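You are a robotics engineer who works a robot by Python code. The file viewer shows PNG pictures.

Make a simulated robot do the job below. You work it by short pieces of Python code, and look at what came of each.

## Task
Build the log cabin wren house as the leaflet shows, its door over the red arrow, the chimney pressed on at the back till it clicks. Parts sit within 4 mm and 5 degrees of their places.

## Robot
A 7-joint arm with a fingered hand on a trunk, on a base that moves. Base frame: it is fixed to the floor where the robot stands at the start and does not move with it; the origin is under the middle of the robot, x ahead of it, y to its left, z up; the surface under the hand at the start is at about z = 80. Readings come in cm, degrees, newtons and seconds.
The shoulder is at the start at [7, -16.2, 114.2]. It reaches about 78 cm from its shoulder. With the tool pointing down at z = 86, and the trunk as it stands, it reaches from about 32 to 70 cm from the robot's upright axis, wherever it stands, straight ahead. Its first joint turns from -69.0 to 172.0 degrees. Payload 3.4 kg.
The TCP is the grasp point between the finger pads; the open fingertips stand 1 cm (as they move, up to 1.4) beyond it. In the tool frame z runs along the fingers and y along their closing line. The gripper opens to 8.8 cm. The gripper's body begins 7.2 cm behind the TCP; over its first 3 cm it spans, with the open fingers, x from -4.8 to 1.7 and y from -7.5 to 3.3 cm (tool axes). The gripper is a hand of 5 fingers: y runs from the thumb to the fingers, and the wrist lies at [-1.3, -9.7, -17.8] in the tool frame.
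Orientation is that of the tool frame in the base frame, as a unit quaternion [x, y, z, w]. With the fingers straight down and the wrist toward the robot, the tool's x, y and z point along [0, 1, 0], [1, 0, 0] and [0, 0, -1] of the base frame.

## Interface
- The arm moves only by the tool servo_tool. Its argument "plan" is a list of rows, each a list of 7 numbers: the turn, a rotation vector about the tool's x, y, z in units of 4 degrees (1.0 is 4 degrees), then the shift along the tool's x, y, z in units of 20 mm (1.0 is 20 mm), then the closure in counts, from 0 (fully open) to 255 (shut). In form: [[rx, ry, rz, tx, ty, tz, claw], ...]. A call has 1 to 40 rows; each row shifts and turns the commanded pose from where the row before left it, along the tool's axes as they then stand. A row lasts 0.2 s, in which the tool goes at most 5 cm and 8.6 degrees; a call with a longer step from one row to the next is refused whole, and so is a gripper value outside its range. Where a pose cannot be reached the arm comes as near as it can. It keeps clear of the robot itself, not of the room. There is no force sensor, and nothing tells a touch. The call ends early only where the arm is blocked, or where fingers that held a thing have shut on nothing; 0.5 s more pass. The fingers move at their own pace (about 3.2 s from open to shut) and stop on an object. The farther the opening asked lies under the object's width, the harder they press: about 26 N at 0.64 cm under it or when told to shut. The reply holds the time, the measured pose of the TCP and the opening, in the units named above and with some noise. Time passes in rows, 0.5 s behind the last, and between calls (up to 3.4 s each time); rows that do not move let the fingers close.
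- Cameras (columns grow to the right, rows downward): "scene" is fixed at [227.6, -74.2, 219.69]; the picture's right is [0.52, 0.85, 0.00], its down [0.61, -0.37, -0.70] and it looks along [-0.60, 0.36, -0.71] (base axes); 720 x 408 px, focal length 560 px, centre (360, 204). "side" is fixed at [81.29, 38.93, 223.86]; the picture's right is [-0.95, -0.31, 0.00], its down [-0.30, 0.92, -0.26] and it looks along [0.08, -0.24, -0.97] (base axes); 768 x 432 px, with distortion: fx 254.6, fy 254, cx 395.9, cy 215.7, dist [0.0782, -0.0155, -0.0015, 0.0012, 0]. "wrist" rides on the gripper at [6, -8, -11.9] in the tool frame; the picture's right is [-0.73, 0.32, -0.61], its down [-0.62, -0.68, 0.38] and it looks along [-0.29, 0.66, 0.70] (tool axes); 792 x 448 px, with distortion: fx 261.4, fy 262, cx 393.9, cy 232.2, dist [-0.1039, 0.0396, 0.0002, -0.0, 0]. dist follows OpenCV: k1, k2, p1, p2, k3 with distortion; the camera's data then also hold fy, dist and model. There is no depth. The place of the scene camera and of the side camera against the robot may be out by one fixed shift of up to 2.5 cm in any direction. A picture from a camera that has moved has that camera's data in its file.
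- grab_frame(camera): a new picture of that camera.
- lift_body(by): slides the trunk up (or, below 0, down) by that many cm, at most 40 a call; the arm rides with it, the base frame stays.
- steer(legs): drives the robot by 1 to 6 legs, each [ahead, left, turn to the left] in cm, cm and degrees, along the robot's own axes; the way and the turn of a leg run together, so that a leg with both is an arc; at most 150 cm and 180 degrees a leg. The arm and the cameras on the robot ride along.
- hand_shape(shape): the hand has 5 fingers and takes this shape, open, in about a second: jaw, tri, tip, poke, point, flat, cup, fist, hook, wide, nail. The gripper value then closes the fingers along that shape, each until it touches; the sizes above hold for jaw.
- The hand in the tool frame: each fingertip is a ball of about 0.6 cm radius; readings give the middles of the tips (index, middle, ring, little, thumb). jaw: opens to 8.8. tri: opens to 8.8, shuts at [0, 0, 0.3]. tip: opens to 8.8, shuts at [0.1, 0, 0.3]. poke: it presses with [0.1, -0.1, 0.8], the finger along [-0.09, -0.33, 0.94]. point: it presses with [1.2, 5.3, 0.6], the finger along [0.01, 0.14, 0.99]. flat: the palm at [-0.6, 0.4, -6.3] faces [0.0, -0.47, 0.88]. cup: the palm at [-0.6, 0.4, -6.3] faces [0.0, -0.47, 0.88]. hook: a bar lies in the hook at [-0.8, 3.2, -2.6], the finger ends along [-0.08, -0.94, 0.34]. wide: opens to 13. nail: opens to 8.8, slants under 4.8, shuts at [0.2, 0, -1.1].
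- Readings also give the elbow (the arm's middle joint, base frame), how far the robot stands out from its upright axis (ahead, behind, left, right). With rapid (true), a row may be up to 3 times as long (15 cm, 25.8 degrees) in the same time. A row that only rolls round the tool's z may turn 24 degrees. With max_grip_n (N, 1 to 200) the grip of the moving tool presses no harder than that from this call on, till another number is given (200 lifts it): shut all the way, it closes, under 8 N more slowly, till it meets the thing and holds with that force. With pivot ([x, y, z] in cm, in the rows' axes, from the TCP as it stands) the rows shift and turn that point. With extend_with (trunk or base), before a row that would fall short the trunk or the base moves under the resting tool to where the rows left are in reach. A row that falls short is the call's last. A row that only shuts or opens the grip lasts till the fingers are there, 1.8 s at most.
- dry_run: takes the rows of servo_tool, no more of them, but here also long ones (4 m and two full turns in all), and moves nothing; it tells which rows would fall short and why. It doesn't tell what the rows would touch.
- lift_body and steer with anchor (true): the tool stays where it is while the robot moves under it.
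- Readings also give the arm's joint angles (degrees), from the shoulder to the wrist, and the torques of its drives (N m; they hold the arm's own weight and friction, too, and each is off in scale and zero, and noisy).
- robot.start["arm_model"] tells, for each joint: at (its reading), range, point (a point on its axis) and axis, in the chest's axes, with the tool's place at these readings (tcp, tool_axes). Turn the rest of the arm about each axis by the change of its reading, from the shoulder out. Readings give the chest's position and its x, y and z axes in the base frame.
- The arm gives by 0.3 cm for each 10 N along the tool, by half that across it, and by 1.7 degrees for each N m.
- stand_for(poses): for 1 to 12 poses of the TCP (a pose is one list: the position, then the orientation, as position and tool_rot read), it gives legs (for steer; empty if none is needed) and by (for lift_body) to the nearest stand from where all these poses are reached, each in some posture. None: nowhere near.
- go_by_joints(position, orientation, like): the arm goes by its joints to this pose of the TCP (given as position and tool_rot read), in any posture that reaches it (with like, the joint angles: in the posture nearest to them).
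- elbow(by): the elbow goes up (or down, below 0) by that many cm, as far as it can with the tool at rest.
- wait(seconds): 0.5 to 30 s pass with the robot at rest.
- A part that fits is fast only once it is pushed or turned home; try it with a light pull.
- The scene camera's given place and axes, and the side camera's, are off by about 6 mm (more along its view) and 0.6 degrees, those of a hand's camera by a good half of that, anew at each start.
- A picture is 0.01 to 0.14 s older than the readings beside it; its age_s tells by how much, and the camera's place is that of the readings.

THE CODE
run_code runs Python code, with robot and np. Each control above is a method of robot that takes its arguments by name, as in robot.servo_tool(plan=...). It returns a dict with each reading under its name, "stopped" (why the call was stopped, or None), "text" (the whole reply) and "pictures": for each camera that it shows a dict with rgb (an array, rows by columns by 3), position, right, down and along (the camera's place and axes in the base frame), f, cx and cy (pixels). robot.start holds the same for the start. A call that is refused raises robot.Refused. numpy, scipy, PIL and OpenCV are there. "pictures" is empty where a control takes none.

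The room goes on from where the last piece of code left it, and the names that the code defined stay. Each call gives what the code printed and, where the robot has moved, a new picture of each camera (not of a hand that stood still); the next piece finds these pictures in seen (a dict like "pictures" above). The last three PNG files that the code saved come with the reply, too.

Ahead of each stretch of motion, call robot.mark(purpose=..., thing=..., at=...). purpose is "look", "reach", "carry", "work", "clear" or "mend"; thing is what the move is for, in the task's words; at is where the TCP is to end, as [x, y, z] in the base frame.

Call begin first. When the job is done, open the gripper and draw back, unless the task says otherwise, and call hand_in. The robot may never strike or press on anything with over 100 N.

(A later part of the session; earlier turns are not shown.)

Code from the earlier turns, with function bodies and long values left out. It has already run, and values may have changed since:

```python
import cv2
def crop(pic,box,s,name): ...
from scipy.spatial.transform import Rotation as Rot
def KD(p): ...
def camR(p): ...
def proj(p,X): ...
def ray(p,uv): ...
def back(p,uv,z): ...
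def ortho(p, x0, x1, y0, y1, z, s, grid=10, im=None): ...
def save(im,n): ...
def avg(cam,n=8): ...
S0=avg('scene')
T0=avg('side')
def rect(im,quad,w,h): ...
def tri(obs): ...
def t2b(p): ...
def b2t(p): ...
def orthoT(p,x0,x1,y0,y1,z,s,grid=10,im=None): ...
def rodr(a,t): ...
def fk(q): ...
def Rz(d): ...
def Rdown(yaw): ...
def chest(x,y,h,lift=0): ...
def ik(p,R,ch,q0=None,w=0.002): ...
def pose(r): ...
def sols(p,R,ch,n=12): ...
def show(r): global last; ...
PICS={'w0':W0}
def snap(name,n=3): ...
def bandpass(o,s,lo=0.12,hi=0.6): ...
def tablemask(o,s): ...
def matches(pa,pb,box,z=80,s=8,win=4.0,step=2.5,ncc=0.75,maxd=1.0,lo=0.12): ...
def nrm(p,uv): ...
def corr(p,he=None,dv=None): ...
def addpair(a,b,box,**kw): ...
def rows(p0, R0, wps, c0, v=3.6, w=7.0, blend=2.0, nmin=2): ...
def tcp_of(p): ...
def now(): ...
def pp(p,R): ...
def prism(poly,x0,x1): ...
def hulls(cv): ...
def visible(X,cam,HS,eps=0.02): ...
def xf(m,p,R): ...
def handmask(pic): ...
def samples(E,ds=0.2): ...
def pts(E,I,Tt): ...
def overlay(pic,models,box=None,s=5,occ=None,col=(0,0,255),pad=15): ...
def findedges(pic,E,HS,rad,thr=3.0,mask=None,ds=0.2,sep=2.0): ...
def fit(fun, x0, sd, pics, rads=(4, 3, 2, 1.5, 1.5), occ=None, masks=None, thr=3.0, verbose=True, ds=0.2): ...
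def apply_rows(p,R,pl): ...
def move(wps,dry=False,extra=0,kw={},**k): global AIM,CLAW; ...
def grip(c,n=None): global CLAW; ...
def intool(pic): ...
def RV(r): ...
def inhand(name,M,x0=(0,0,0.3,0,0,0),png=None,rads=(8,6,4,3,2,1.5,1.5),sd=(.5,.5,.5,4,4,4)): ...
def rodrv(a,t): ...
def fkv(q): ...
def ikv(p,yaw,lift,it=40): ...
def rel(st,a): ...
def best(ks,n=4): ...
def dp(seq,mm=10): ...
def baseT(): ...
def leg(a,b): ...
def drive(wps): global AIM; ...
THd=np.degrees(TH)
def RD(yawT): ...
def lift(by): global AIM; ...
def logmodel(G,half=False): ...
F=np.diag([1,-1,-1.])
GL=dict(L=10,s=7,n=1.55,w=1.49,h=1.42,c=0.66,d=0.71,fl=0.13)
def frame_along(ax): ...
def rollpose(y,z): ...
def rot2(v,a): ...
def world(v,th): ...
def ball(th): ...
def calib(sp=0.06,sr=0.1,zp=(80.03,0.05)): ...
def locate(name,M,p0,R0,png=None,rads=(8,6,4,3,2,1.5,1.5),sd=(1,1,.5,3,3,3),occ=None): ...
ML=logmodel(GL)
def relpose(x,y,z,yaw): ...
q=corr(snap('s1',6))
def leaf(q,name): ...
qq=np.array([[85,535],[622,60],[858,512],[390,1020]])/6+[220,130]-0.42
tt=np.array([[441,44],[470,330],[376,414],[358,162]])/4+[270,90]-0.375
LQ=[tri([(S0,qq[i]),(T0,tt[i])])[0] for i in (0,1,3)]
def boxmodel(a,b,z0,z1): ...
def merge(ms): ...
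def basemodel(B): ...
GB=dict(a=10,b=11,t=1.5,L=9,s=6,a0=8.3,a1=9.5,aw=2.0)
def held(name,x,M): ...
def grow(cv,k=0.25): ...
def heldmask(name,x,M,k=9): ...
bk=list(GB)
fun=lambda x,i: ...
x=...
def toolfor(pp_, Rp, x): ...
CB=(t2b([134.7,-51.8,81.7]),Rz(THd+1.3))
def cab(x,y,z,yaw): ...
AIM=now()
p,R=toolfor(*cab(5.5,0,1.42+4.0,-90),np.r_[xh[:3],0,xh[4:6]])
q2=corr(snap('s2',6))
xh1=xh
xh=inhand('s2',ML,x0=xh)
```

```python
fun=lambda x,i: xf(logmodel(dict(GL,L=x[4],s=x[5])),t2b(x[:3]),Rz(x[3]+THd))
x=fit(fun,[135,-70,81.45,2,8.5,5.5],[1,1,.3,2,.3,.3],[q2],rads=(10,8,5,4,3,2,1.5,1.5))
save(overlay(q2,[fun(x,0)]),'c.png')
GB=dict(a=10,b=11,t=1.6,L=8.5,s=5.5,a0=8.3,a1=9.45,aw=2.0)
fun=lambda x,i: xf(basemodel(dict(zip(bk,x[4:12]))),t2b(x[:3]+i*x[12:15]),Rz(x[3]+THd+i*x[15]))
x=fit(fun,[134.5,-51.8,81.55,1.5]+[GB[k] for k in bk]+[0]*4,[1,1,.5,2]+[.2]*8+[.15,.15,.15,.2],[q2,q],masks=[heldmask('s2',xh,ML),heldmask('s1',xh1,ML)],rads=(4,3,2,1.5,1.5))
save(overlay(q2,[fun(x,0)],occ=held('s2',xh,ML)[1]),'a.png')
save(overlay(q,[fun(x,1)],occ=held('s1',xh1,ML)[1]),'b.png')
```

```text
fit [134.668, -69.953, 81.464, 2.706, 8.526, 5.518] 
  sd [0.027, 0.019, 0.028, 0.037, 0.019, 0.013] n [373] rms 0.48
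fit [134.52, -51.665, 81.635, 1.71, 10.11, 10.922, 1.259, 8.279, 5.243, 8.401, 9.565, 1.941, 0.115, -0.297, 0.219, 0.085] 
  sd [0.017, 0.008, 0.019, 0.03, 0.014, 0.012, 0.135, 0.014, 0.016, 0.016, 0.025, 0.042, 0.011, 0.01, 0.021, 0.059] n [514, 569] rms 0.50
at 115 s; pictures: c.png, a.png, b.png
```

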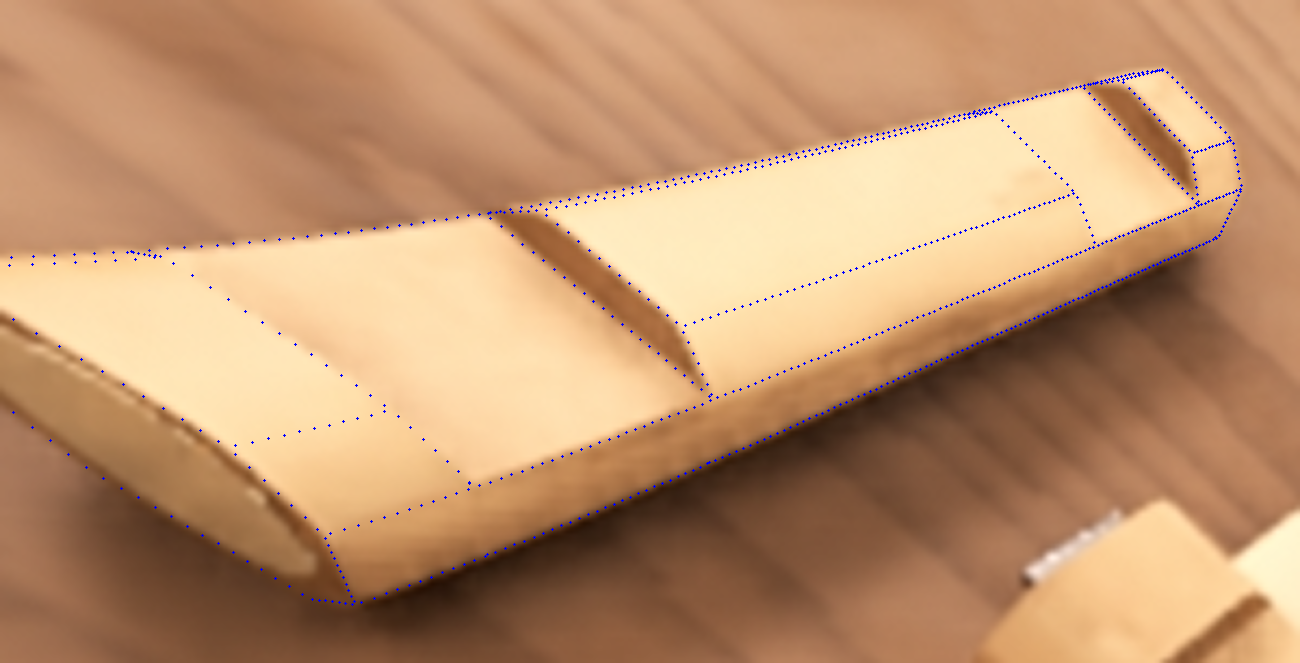

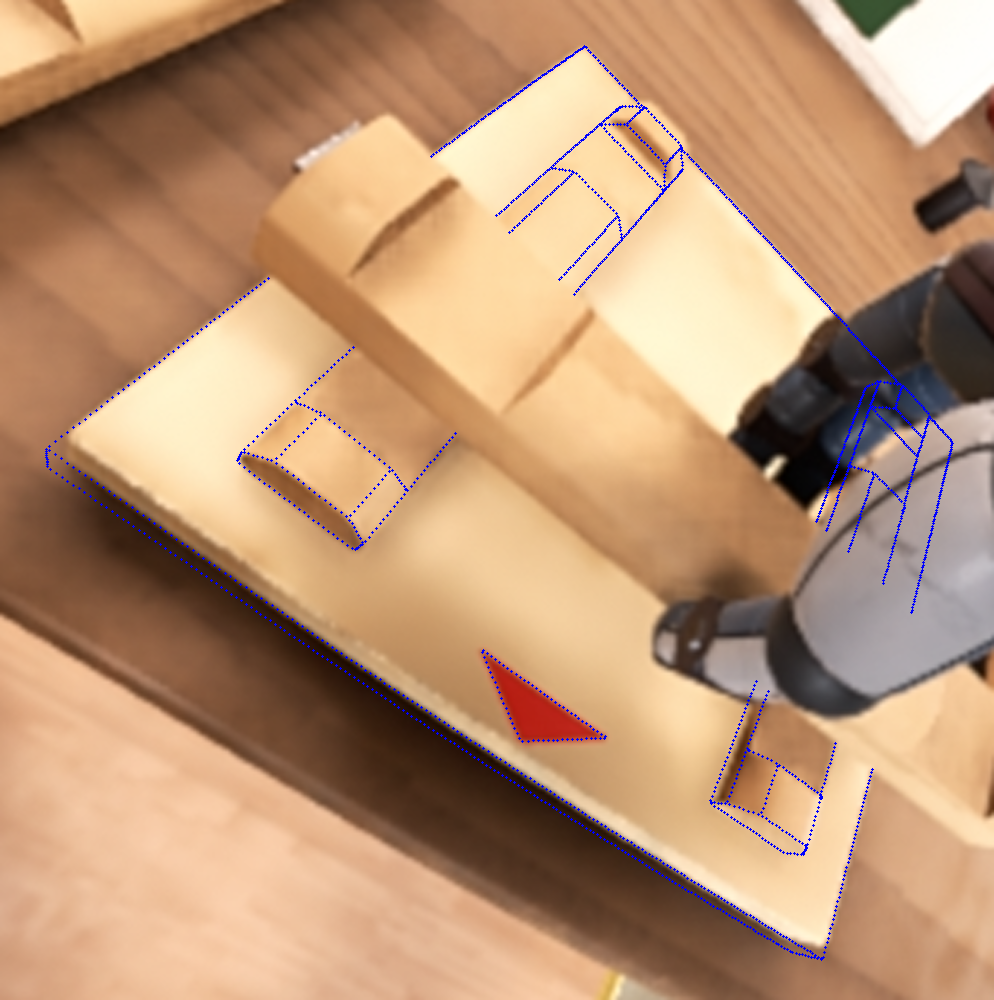

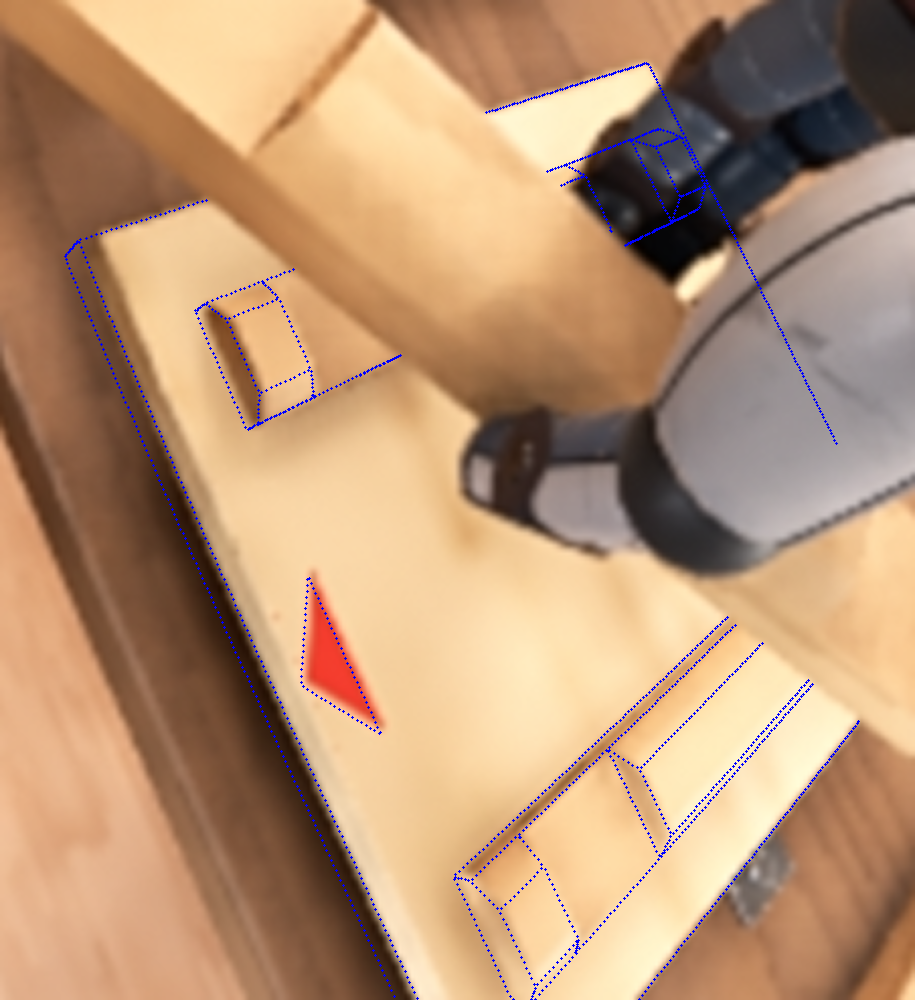

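```python
GB=dict(a=10,b=11,t=1.6,L=8.5,s=5.5,a0=8.6,a1=9.8,aw=2.0)
x=fit(fun,[134.25,-51.67,81.6,1.6]+[GB[k] for k in bk]+[0.1,-.3,0.1,0],[1,1,.5,2]+[.2,.2,.2,.001,.001,.2,.2,.2]+[.15,.15,.15,.2],[q2,q],masks=[heldmask('s2',xh,ML),heldmask('s1',xh1,ML)],rads=(2,2,1.5,1.5,1.5))
save(overlay(q2,[fun(x,0)],occ=held('s2',xh,ML)[1]),'a.png')
save(overlay(q,[fun(x,1)],occ=held('s1',xh1,ML)[1]),'b.png')
```

```text
fit [134.313, -51.658, 81.619, 1.698, 9.975, 10.938, 1.551, 8.5, 5.5, 8.612, 9.764, 1.97, -0.047, -0.297, 0.171, 0.045] 
  sd [0.008, 0.007, 0.012, 0.023, 0.007, 0.009, 0.023, 0.001, 0.001, 0.01, 0.018, 0.037, 0.009, 0.01, 0.02, 0.045] n [671, 604] rms 0.41
at 115 s; pictures: a.png, b.png
```

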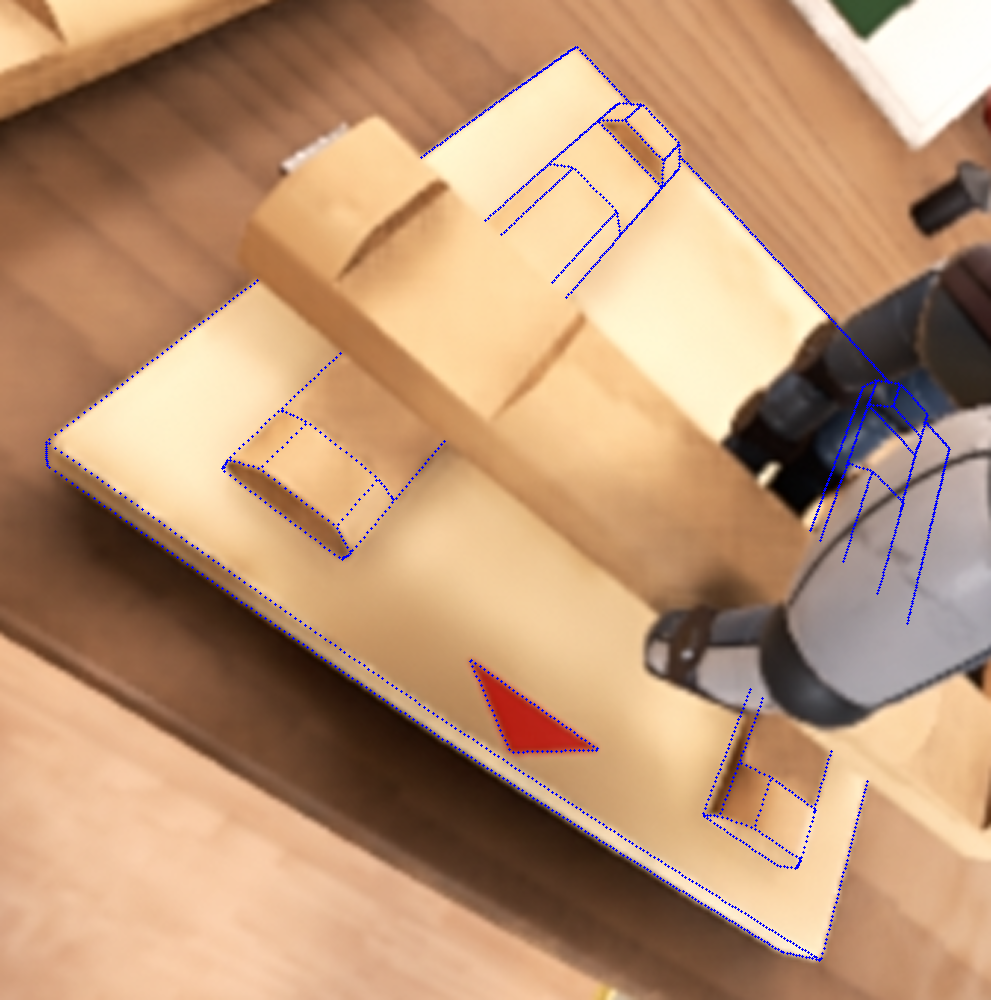

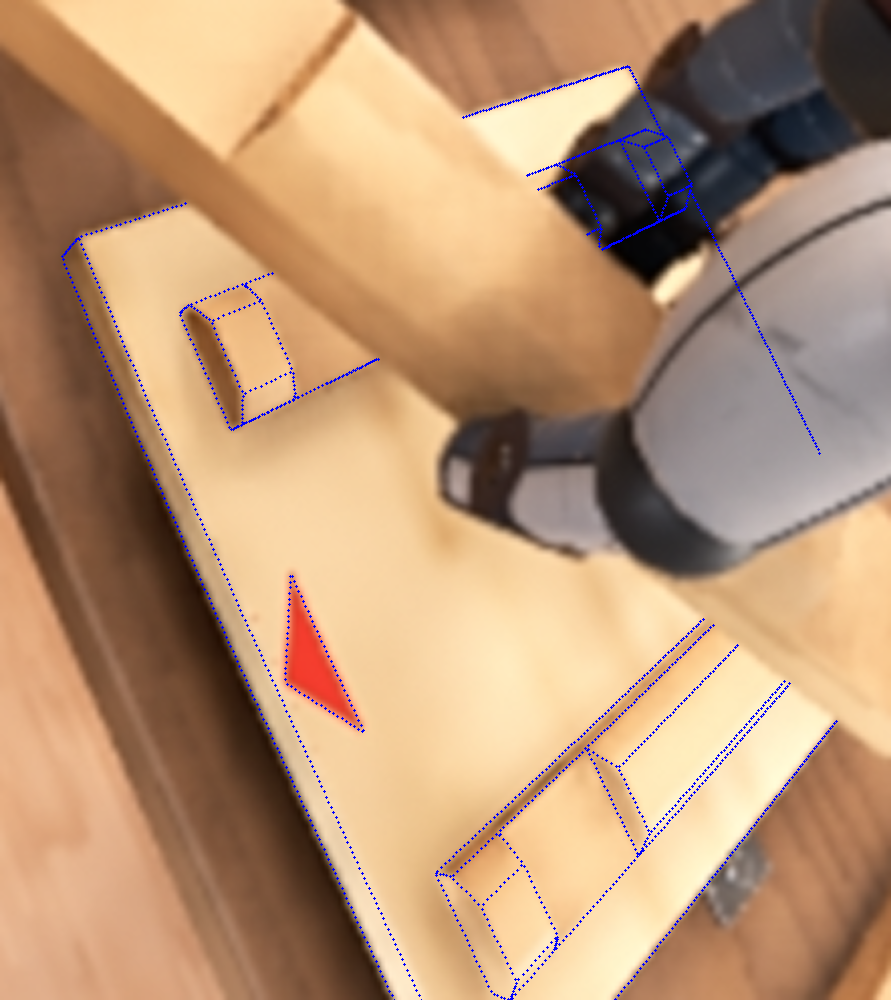

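```python
GB=dict(a=9.98,b=10.95,t=1.58,L=8.5,s=5.5,a0=8.61,a1=9.77,aw=1.97); MB=basemodel(GB); MS=logmodel(dict(GL,L=8.5,s=5.5))
CB=(t2b(x[:3]),Rz(x[3]+THd)); BUILT=[MB]
def measure(name,M,tg,png='a.png',rads=(3,2,1.5,1.5),hrads=(5,4,3,2,1.5,1.5),take=True):
    # tg=(x,y,z,yaw) in the cabin frame
    global CB,xh
    if take: snap(name,5)
    q=corr(PICS[name]); xh=inhand(name,M,x0=xh,rads=hrads)
    MC=merge(BUILT)
    x=fit(lambda x,i: xf(MC,CB[0]+x[:3],CB[1]@RV(x[3:])),np.zeros(6),[.5,.5,.3,.25,.25,1],[q],masks=[heldmask(name,xh,M)],rads=rads,ds=0.25)
    C=(CB[0]+x[:3],CB[1]@RV(x[3:])); CB=(C[0],CB[1]@Rz(x[5]))
    p,R=tcp_of(PICS[name]); ph,Rh=p+R@xh[:3],R@RV(xh[3:6])@F
    off=C[1].T@(ph-C[0])-tg[:3]; ang=np.degrees(Rot.from_matrix(C[1].T@Rh@Rz(tg[3]).T).as_rotvec())
    print('CABIN',b2t(C[0]),'yaw %.2f'%(np.degrees(np.arctan2(C[1][1,0],C[1][0,0]))-THd),'| part off',off,'ang',ang)
    if png: save(overlay(q,[xf(MC,*C),xf(M,ph,Rh)]),png)
    global REL; REL=(C,ph,Rh,p,R)
    return off,ang
def goal(tg,dz,roll=0.5):
    # aim that brings the held part to tg+dz, from the last measure
    C,ph,Rh,p,R=REL
    rv=Rot.from_matrix(C[1]@Rz(tg[3])@Rh.T).as_rotvec(); ax=Rh[:,0]; rv=rv-(1-roll)*ax*(ax@rv); dR=Rot.from_rotvec(rv).as_matrix()
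    pt=C[0]+C[1]@(np.array(tg[:3])+[0,0,dz])
    return AIM[0]+(pt+dR@(p-ph))-p,dR@AIM[1]
tg=(5.5,0,1.42,-90)
measure('s2',ML,tg,take=False)
move([(*goal(tg,1.15),255)],v=1.2)
measure('s3',ML,tg)
```

```text
fit [-0.438, -0.036, 0.161, -1.233, 4.094, 1.686] 
  sd [0.004, 0.008, 0.011, 0.291, 0.082, 0.06] n [319] rms 0.38
fit [-0.01, 0.006, -0.012, -0.205, -0.11, 0.049] 
  sd [0.004, 0.006, 0.009, 0.084, 0.057, 0.031] n [535] rms 0.42
CABIN [134.31 -51.65  81.61] yaw 1.75 | part off [ 0.47 -0.23  4.35] ang [-0.31  1.5  -0.04]
t 116.6 stop None | p [149.14   7.73  84.09] T [139.94 -52.14  84.09] yaw -153.28 zax [-0.017, 0.071, -0.997] w 2.05
   q [37.7, 58.7, -65.8, 104.4, 22.8, -63.7, 71.7] base [203.69, 18.75, -137.1] chest [203.29, 19.39, 123.92]
   err T [ 0.13 -0.03  0.14] [ 0.09 -0.22  0.22] 4 rows
fit [-0.443, -0.011, 0.187, -0.209, 2.283, 2.563] 
  sd [0.005, 0.007, 0.011, 0.282, 0.086, 0.059] n [359] rms 0.42
fit [0.071, -0.136, 0.006, -0.183, -0.075, -0.016] 
  sd [0.004, 0.005, 0.008, 0.072, 0.049, 0.027] n [502] rms 0.40
CABIN [134.32 -51.8   81.61] yaw 1.73 | part off [0.01 0.09 0.99] ang [ 1.94 -0.63 -0.9 ]
at 117 s; pictures: scene, wrist, side, a.png
```

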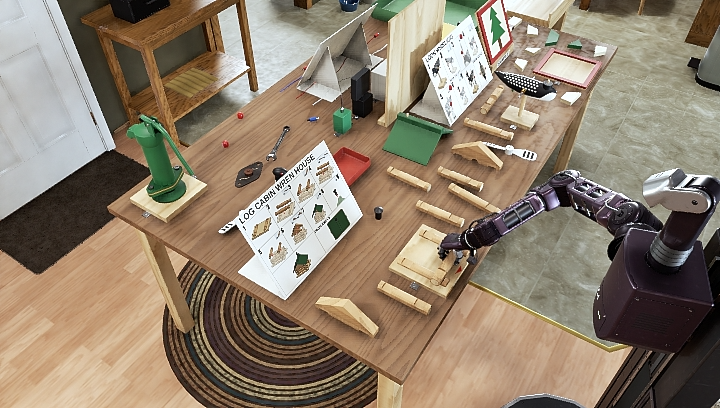

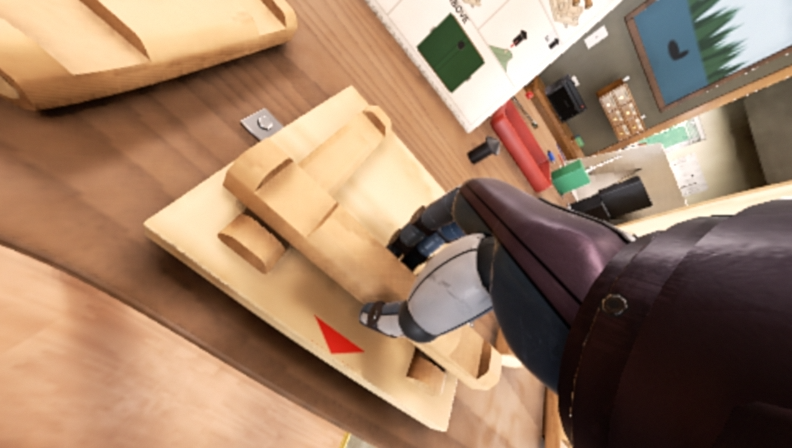

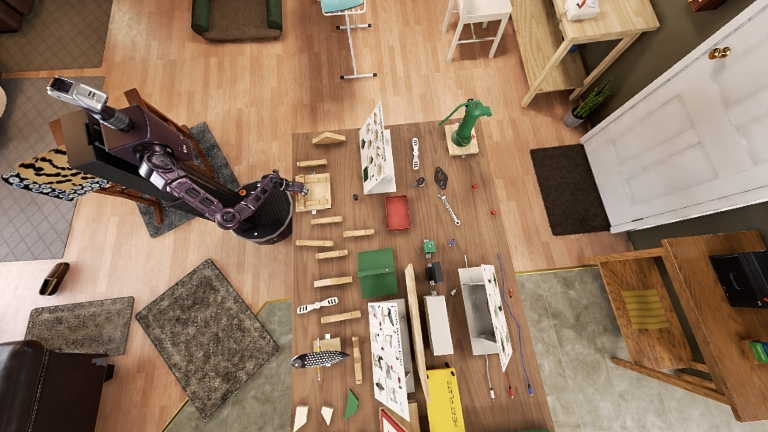

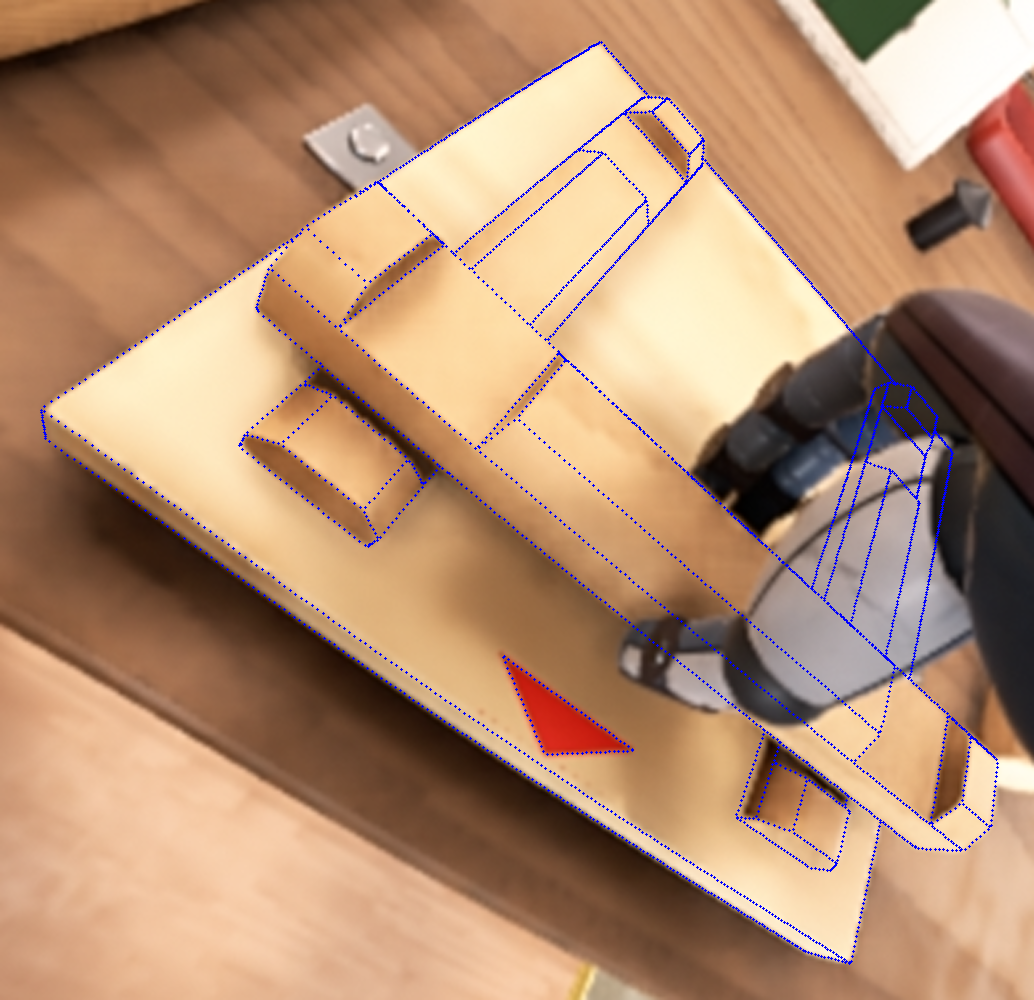

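```python
def goal(tg,dz,roll=0.5,k=1.0):
    C,ph,Rh,p,R=REL
    rv=Rot.from_matrix(C[1]@Rz(tg[3])@Rh.T).as_rotvec(); ax=Rh[:,0]; rv=k*(rv-(1-roll)*ax*(ax@rv)); dR=Rot.from_rotvec(rv).as_matrix()
    pt=C[0]+C[1]@(np.array(tg[:3])+[0,0,dz])
    return AIM[0]+(pt+dR@(p-ph))-p,dR@AIM[1]
move([(*goal(tg,0.8,k=.6),255),(*goal(tg,0.0,k=.6),255)],v=0.4,blend=0)
measure('s4',ML,tg); print(last['joint torques'],PICS['s3']['r']['joint torques'])
```

```text
t 117.8 stop None | p [149.2    7.8   83.23] T [140.03 -52.1   83.23] yaw -152.85 zax [-0.011, 0.051, -0.999] w 2.07
   q [36.6, 58.4, -65.8, 102.8, 22.1, -60.9, 72.0] base [203.69, 18.75, -137.1] chest [203.32, 19.41, 123.92]
   err T [0.12 0.07 0.24] [ 0.01 -0.15  0.07] 4 rows
fit [-0.451, -0.023, 0.176, -0.774, 2.56, 2.274] 
  sd [0.004, 0.008, 0.011, 0.306, 0.085, 0.062] n [325] rms 0.44
fit [0.003, 0.128, -0.001, -0.187, 0.053, -0.101] 
  sd [0.004, 0.005, 0.008, 0.068, 0.047, 0.027] n [476] rms 0.40
CABIN [134.37 -51.69  81.61] yaw 1.63 | part off [-0.06  0.    0.12] ang [ 0.4   0.04 -0.11]
[7.73, 5.12, 5.01, 1.48, -0.41, 0.12, 0.06] [8.09, 5.46, 4.93, 1.71, -0.37, 0.02, 0.06]
at 118 s; pictures: scene, wrist, side, a.png
```

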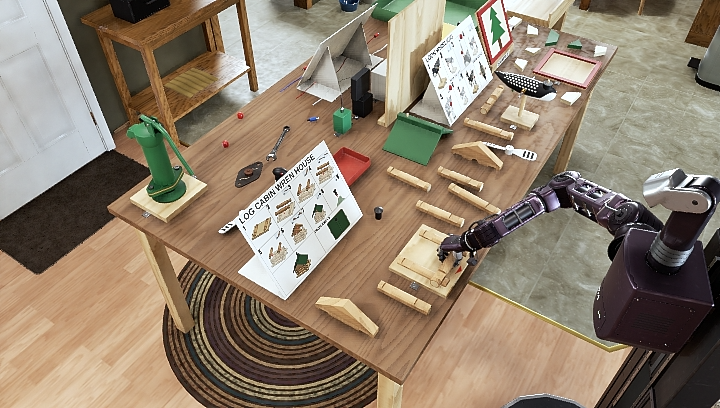

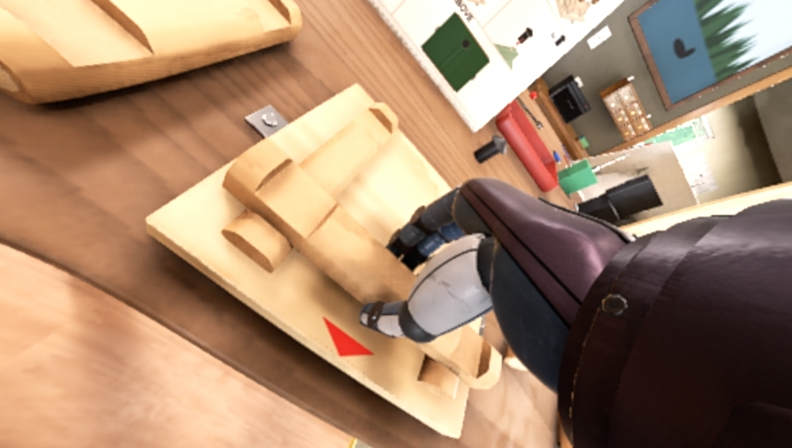

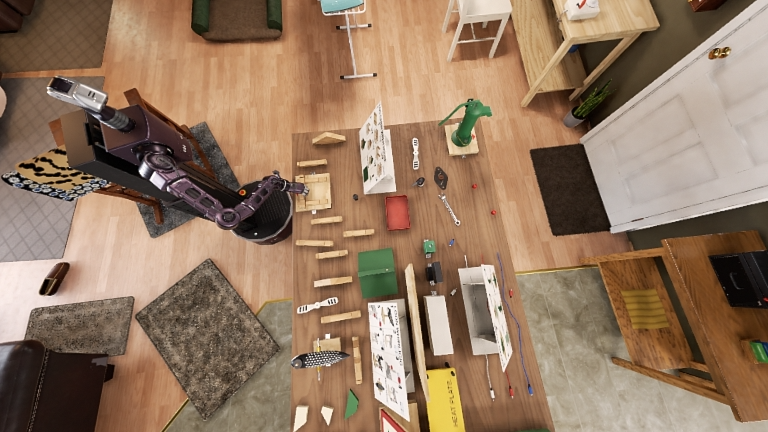

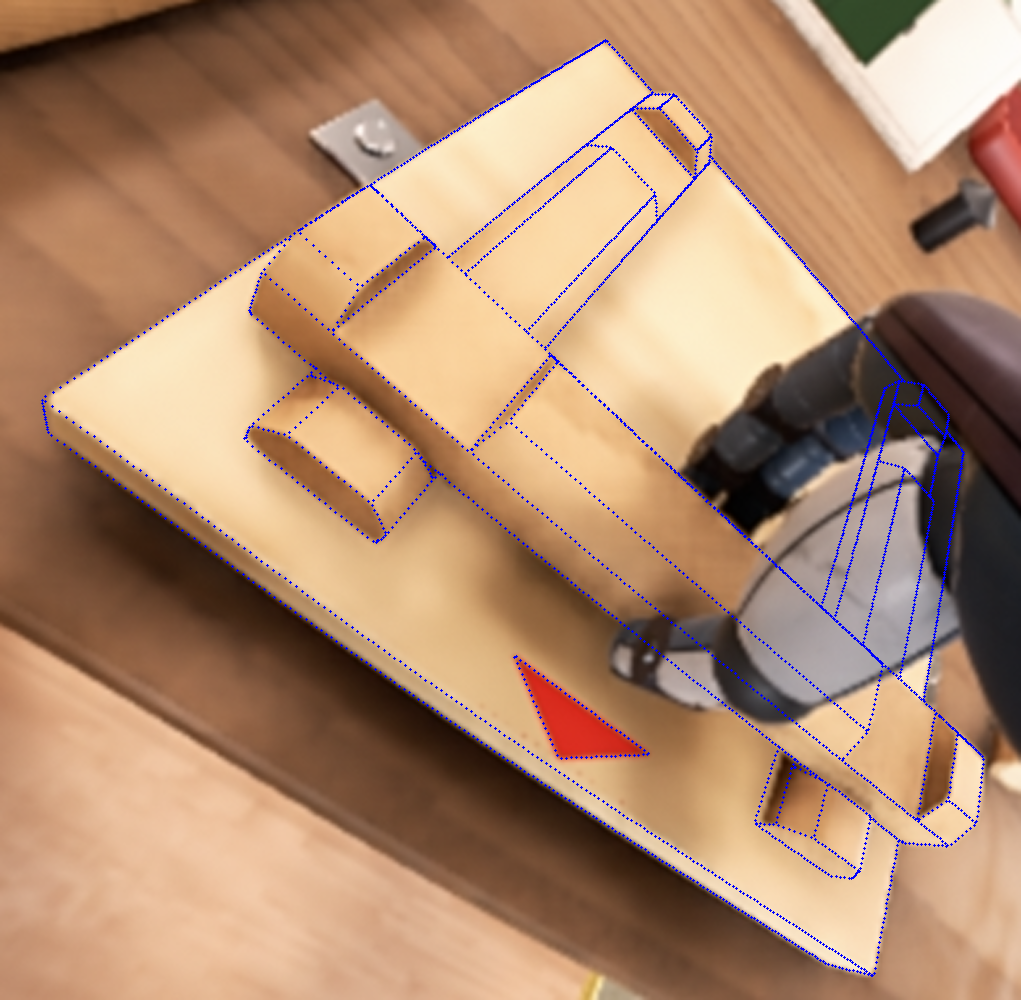

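```python
def release(tg,M,name,up=7.0,c=105,thing='log',yawT=None):
    p,R=AIM
    robot.mark(purpose='clear',thing=thing,at=(p+[0,0,up]).tolist())
    grip(c)
    R2=Rdown(np.degrees(np.arctan2(R[1,1],R[0,1])))
    move([(p+[0,0,3],R,c),(p+[0,0,up],R2,c-10)],v=2.2)
    return check(name,M,tg)
def check(name,M,tg,png='a.png',take=True,add=True):
    global CB
    if take: snap(name,5)
    q=corr(PICS[name]); MC=merge(BUILT)
    def fun(x,i):
        return xf(merge([MC,xf(M,np.array(tg[:3])+x[6:9],RV(x[9:12])@Rz(tg[3]))]),CB[0]+x[:3],CB[1]@RV(x[3:6]))
    x=fit(fun,np.zeros(12),[.5,.5,.3,.25,.25,1]+[.3,.3,.3,2,2,2],[q],rads=(3,2,1.5,1.5),ds=0.25,verbose=False)
    if png: save(overlay(q,[fun(x,0)]),png)
    CB=(CB[0]+x[:3],CB[1]@Rz(x[5]))
    print('CABIN',b2t(CB[0]),'yaw %.2f'%(np.degrees(np.arctan2(CB[1][1,0],CB[1][0,0]))-THd),'SEAT off',x[6:9],'ang',x[9:12])
    if add: BUILT.append(xf(M,np.array(tg[:3],float),Rz(tg[3])))
    return x[6:]
release(tg,ML,'s5',thing='long log')
PICK=dict(A=(134.7,-70,81.7,272.7),B=(126.5,-33.5,81.7,271),C=(108,-24.5,81.7,271),D=(124,-14,81.7,273),E=(133.5,-21,81.7,265),F=(120,18.5,81.7,275),G=(112,39,81.7,183),
          gp=(124.5,-83.5,85,273),gd=(123.5,1,85,273),roof=(99.5,-1,89,273),chim=(109.5,-46,83,225))
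PLACE=dict(back=(128.9,-51.9,84,182),front=(139.9,-51.5,86,182),left=(134.6,-58.7,86,272),right=(134.2,-44.7,86,272),gback=(128.9,-51.9,93,182),gfront=(139.9,-51.5,93,182),proof=(134.4,-51.7,98,272),pchim=(128,-51.7,102,225))
ALL={**PICK,**PLACE}
def stands(ks,S,lift=10,up=6,n=6):
    ms=[]
    for k in ks:
        p,y=rel(S,ALL[k] if isinstance(k,str) else k); ms.append(np.minimum(ikv(p,y,lift)[1],ikv(p+[0,0,up],y,lift)[1]))
    ms=np.array(ms); m=ms.min(0)
    for j in np.argsort(-m)[:n]: print(S[j],ms[:,j].round(0))
S3=np.array([(u,v,h) for u in range(180,197,2) for v in range(-56,-30,3) for h in range(180,226,10)],float)
stands(['E','back','A','left','B','right'],S3)
```

```text
t 119.0 stop None | p [149.19   7.78  83.21] T [140.01 -52.11  83.21] yaw -152.85 zax [-0.013, 0.052, -0.999] w 5.3
   q [36.6, 58.4, -65.8, 102.8, 22.1, -60.8, 72.0] base [203.69, 18.75, -137.1] chest [203.29, 19.4, 123.92]
   tips [[0.55, 3.21, 0.33], [-0.85, 3.2, 0.33]] [-0.01, -3.29, 0.36]
t 120.5 stop None | p [149.07   7.7   90.22] T [139.87 -52.14  90.22] yaw -152.83 zax [-0.002, 0.001, -1.0] w 5.62
   q [41.8, 65.0, -63.4, 112.6, 30.1, -65.1, 71.1] base [203.69, 18.75, -137.1] chest [203.29, 19.4, 123.97]
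   err T [0.12 0.02 0.16] [0.05 0.01 0.15] 5 rows
CABIN [134.37 -51.76  81.65] yaw 1.66 SEAT off [-0.06  0.    0.  ] ang [ 0.52 -0.04 -0.11]
[188. -47. 210.] [15. 10. 27. 25. 10. 27.]
[186. -50. 210.] [12. 10. 29. 28. 11. 31.]
[188. -44. 210.] [20.  9. 27. 25. 13. 27.]
[184. -53. 200.] [10.  9. 27. 25.  9. 25.]
[186. -50. 200.] [11.  9. 26. 23.  8. 22.]
[186. -47. 200.] [15.  8. 27. 23. 11. 23.]
at 120 s; pictures: scene, wrist, side, a.png
```

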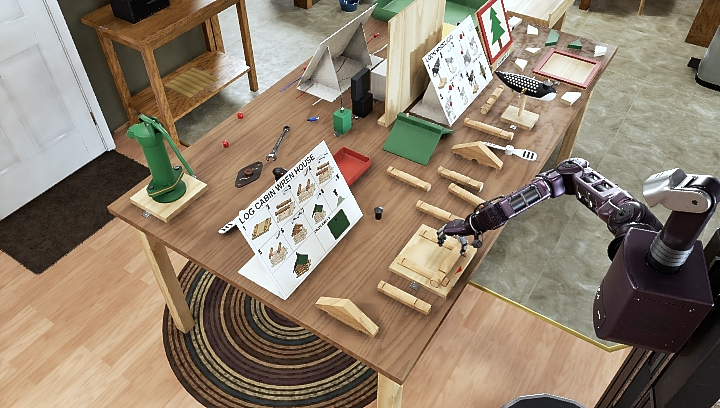

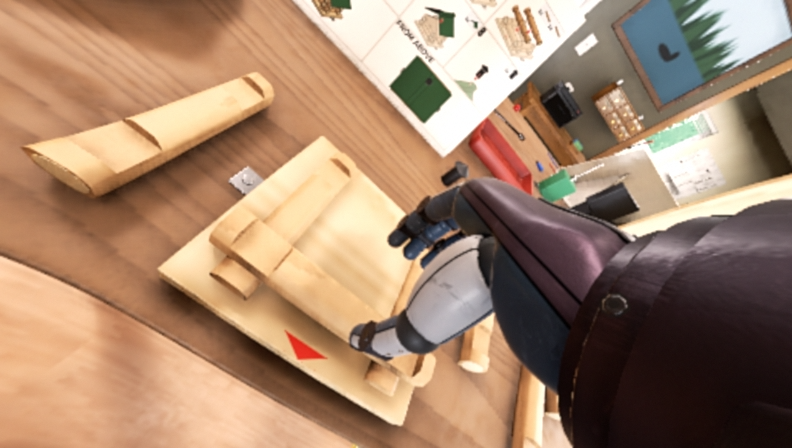

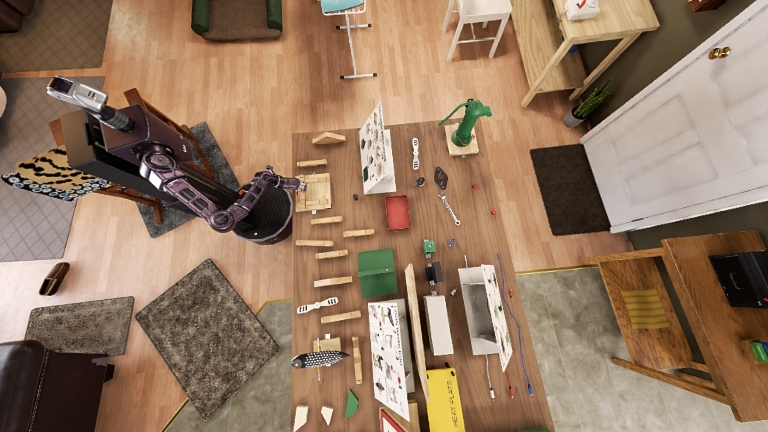

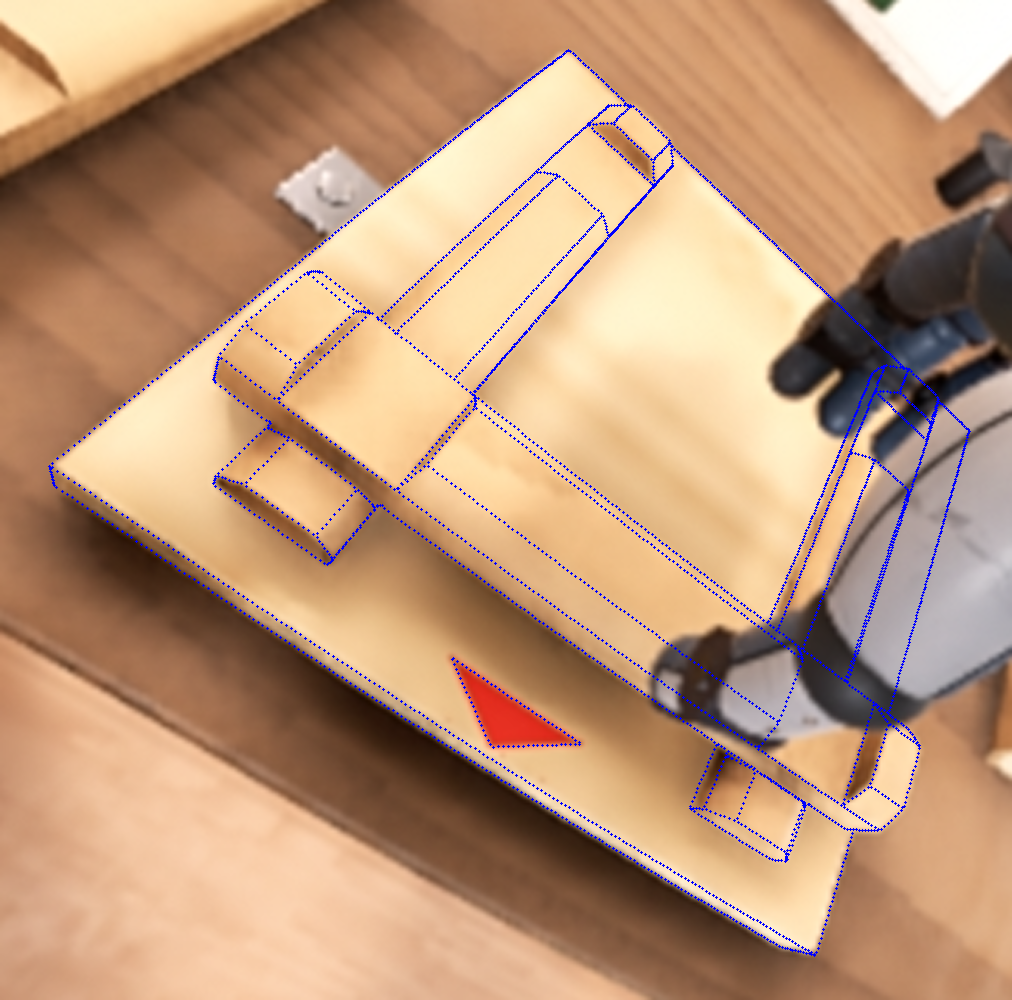

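```python
robot.mark(purpose='reach',thing='second long log',at=t2b(PICK['E'][:3]).tolist())
drive([(188,-45,208)])
snap('s6'); AIM=now()
move([(t2b([133.9,-21,87.5]),RD(265),95)],v=3.0)
q=corr(snap('e1',5))
save(orthoT(q,100,150,-65,-5,82.2,20,grid=5),'b.png')
pE,RE=locate('e1',ML,t2b([133.5,-21,81.45]),Rz(THd-5),'a.png',rads=(14,10,8,6,4,3,2,1.5,1.5),sd=(1,1,.1,.3,.3,3))
```

```text
[[ -1.68 -19.69   8.5 ]]
t 122.6 stop None | p [138.2   14.42  90.14] T [132.56 -41.65  90.14] yaw -144.26 zax [-0.002, 0.001, -1.0] w 5.62
   q [41.7, 65.0, -63.4, 112.6, 30.1, -65.0, 71.1] base [190.56, 33.77, -129.1] chest [190.28, 33.87, 124.0]
   baseT [ 188.3   -44.69 -152.5 ] aim err [-0.07 -0.79  0.11] [-0.02  0.07  0.6 ]
t 125.3 stop None | p [131.43  33.97  87.49] T [134.11 -21.02  87.49] yaw -71.81 zax [-0.001, -0.006, -1.0] w 5.61
   q [33.8, 82.0, -65.4, 70.7, 139.0, -54.1, -97.3] base [190.56, 33.78, -129.1] chest [190.29, 33.91, 124.0]
   err T [ 0.1  -0.11 -0.08] [-0.21  0.21 -0.04] 12 rows
fit [-0.341, -0.762, -0.069, -0.087, 0.317, -2.06] 
  sd [0.007, 0.009, 0.018, 0.227, 0.137, 0.07] n [335] rms 0.37
   at T [132.88 -21.56  81.38] ypr [-7.06  0.31 -0.09]
at 125 s; pictures: scene, wrist, side, b.png, a.png
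```

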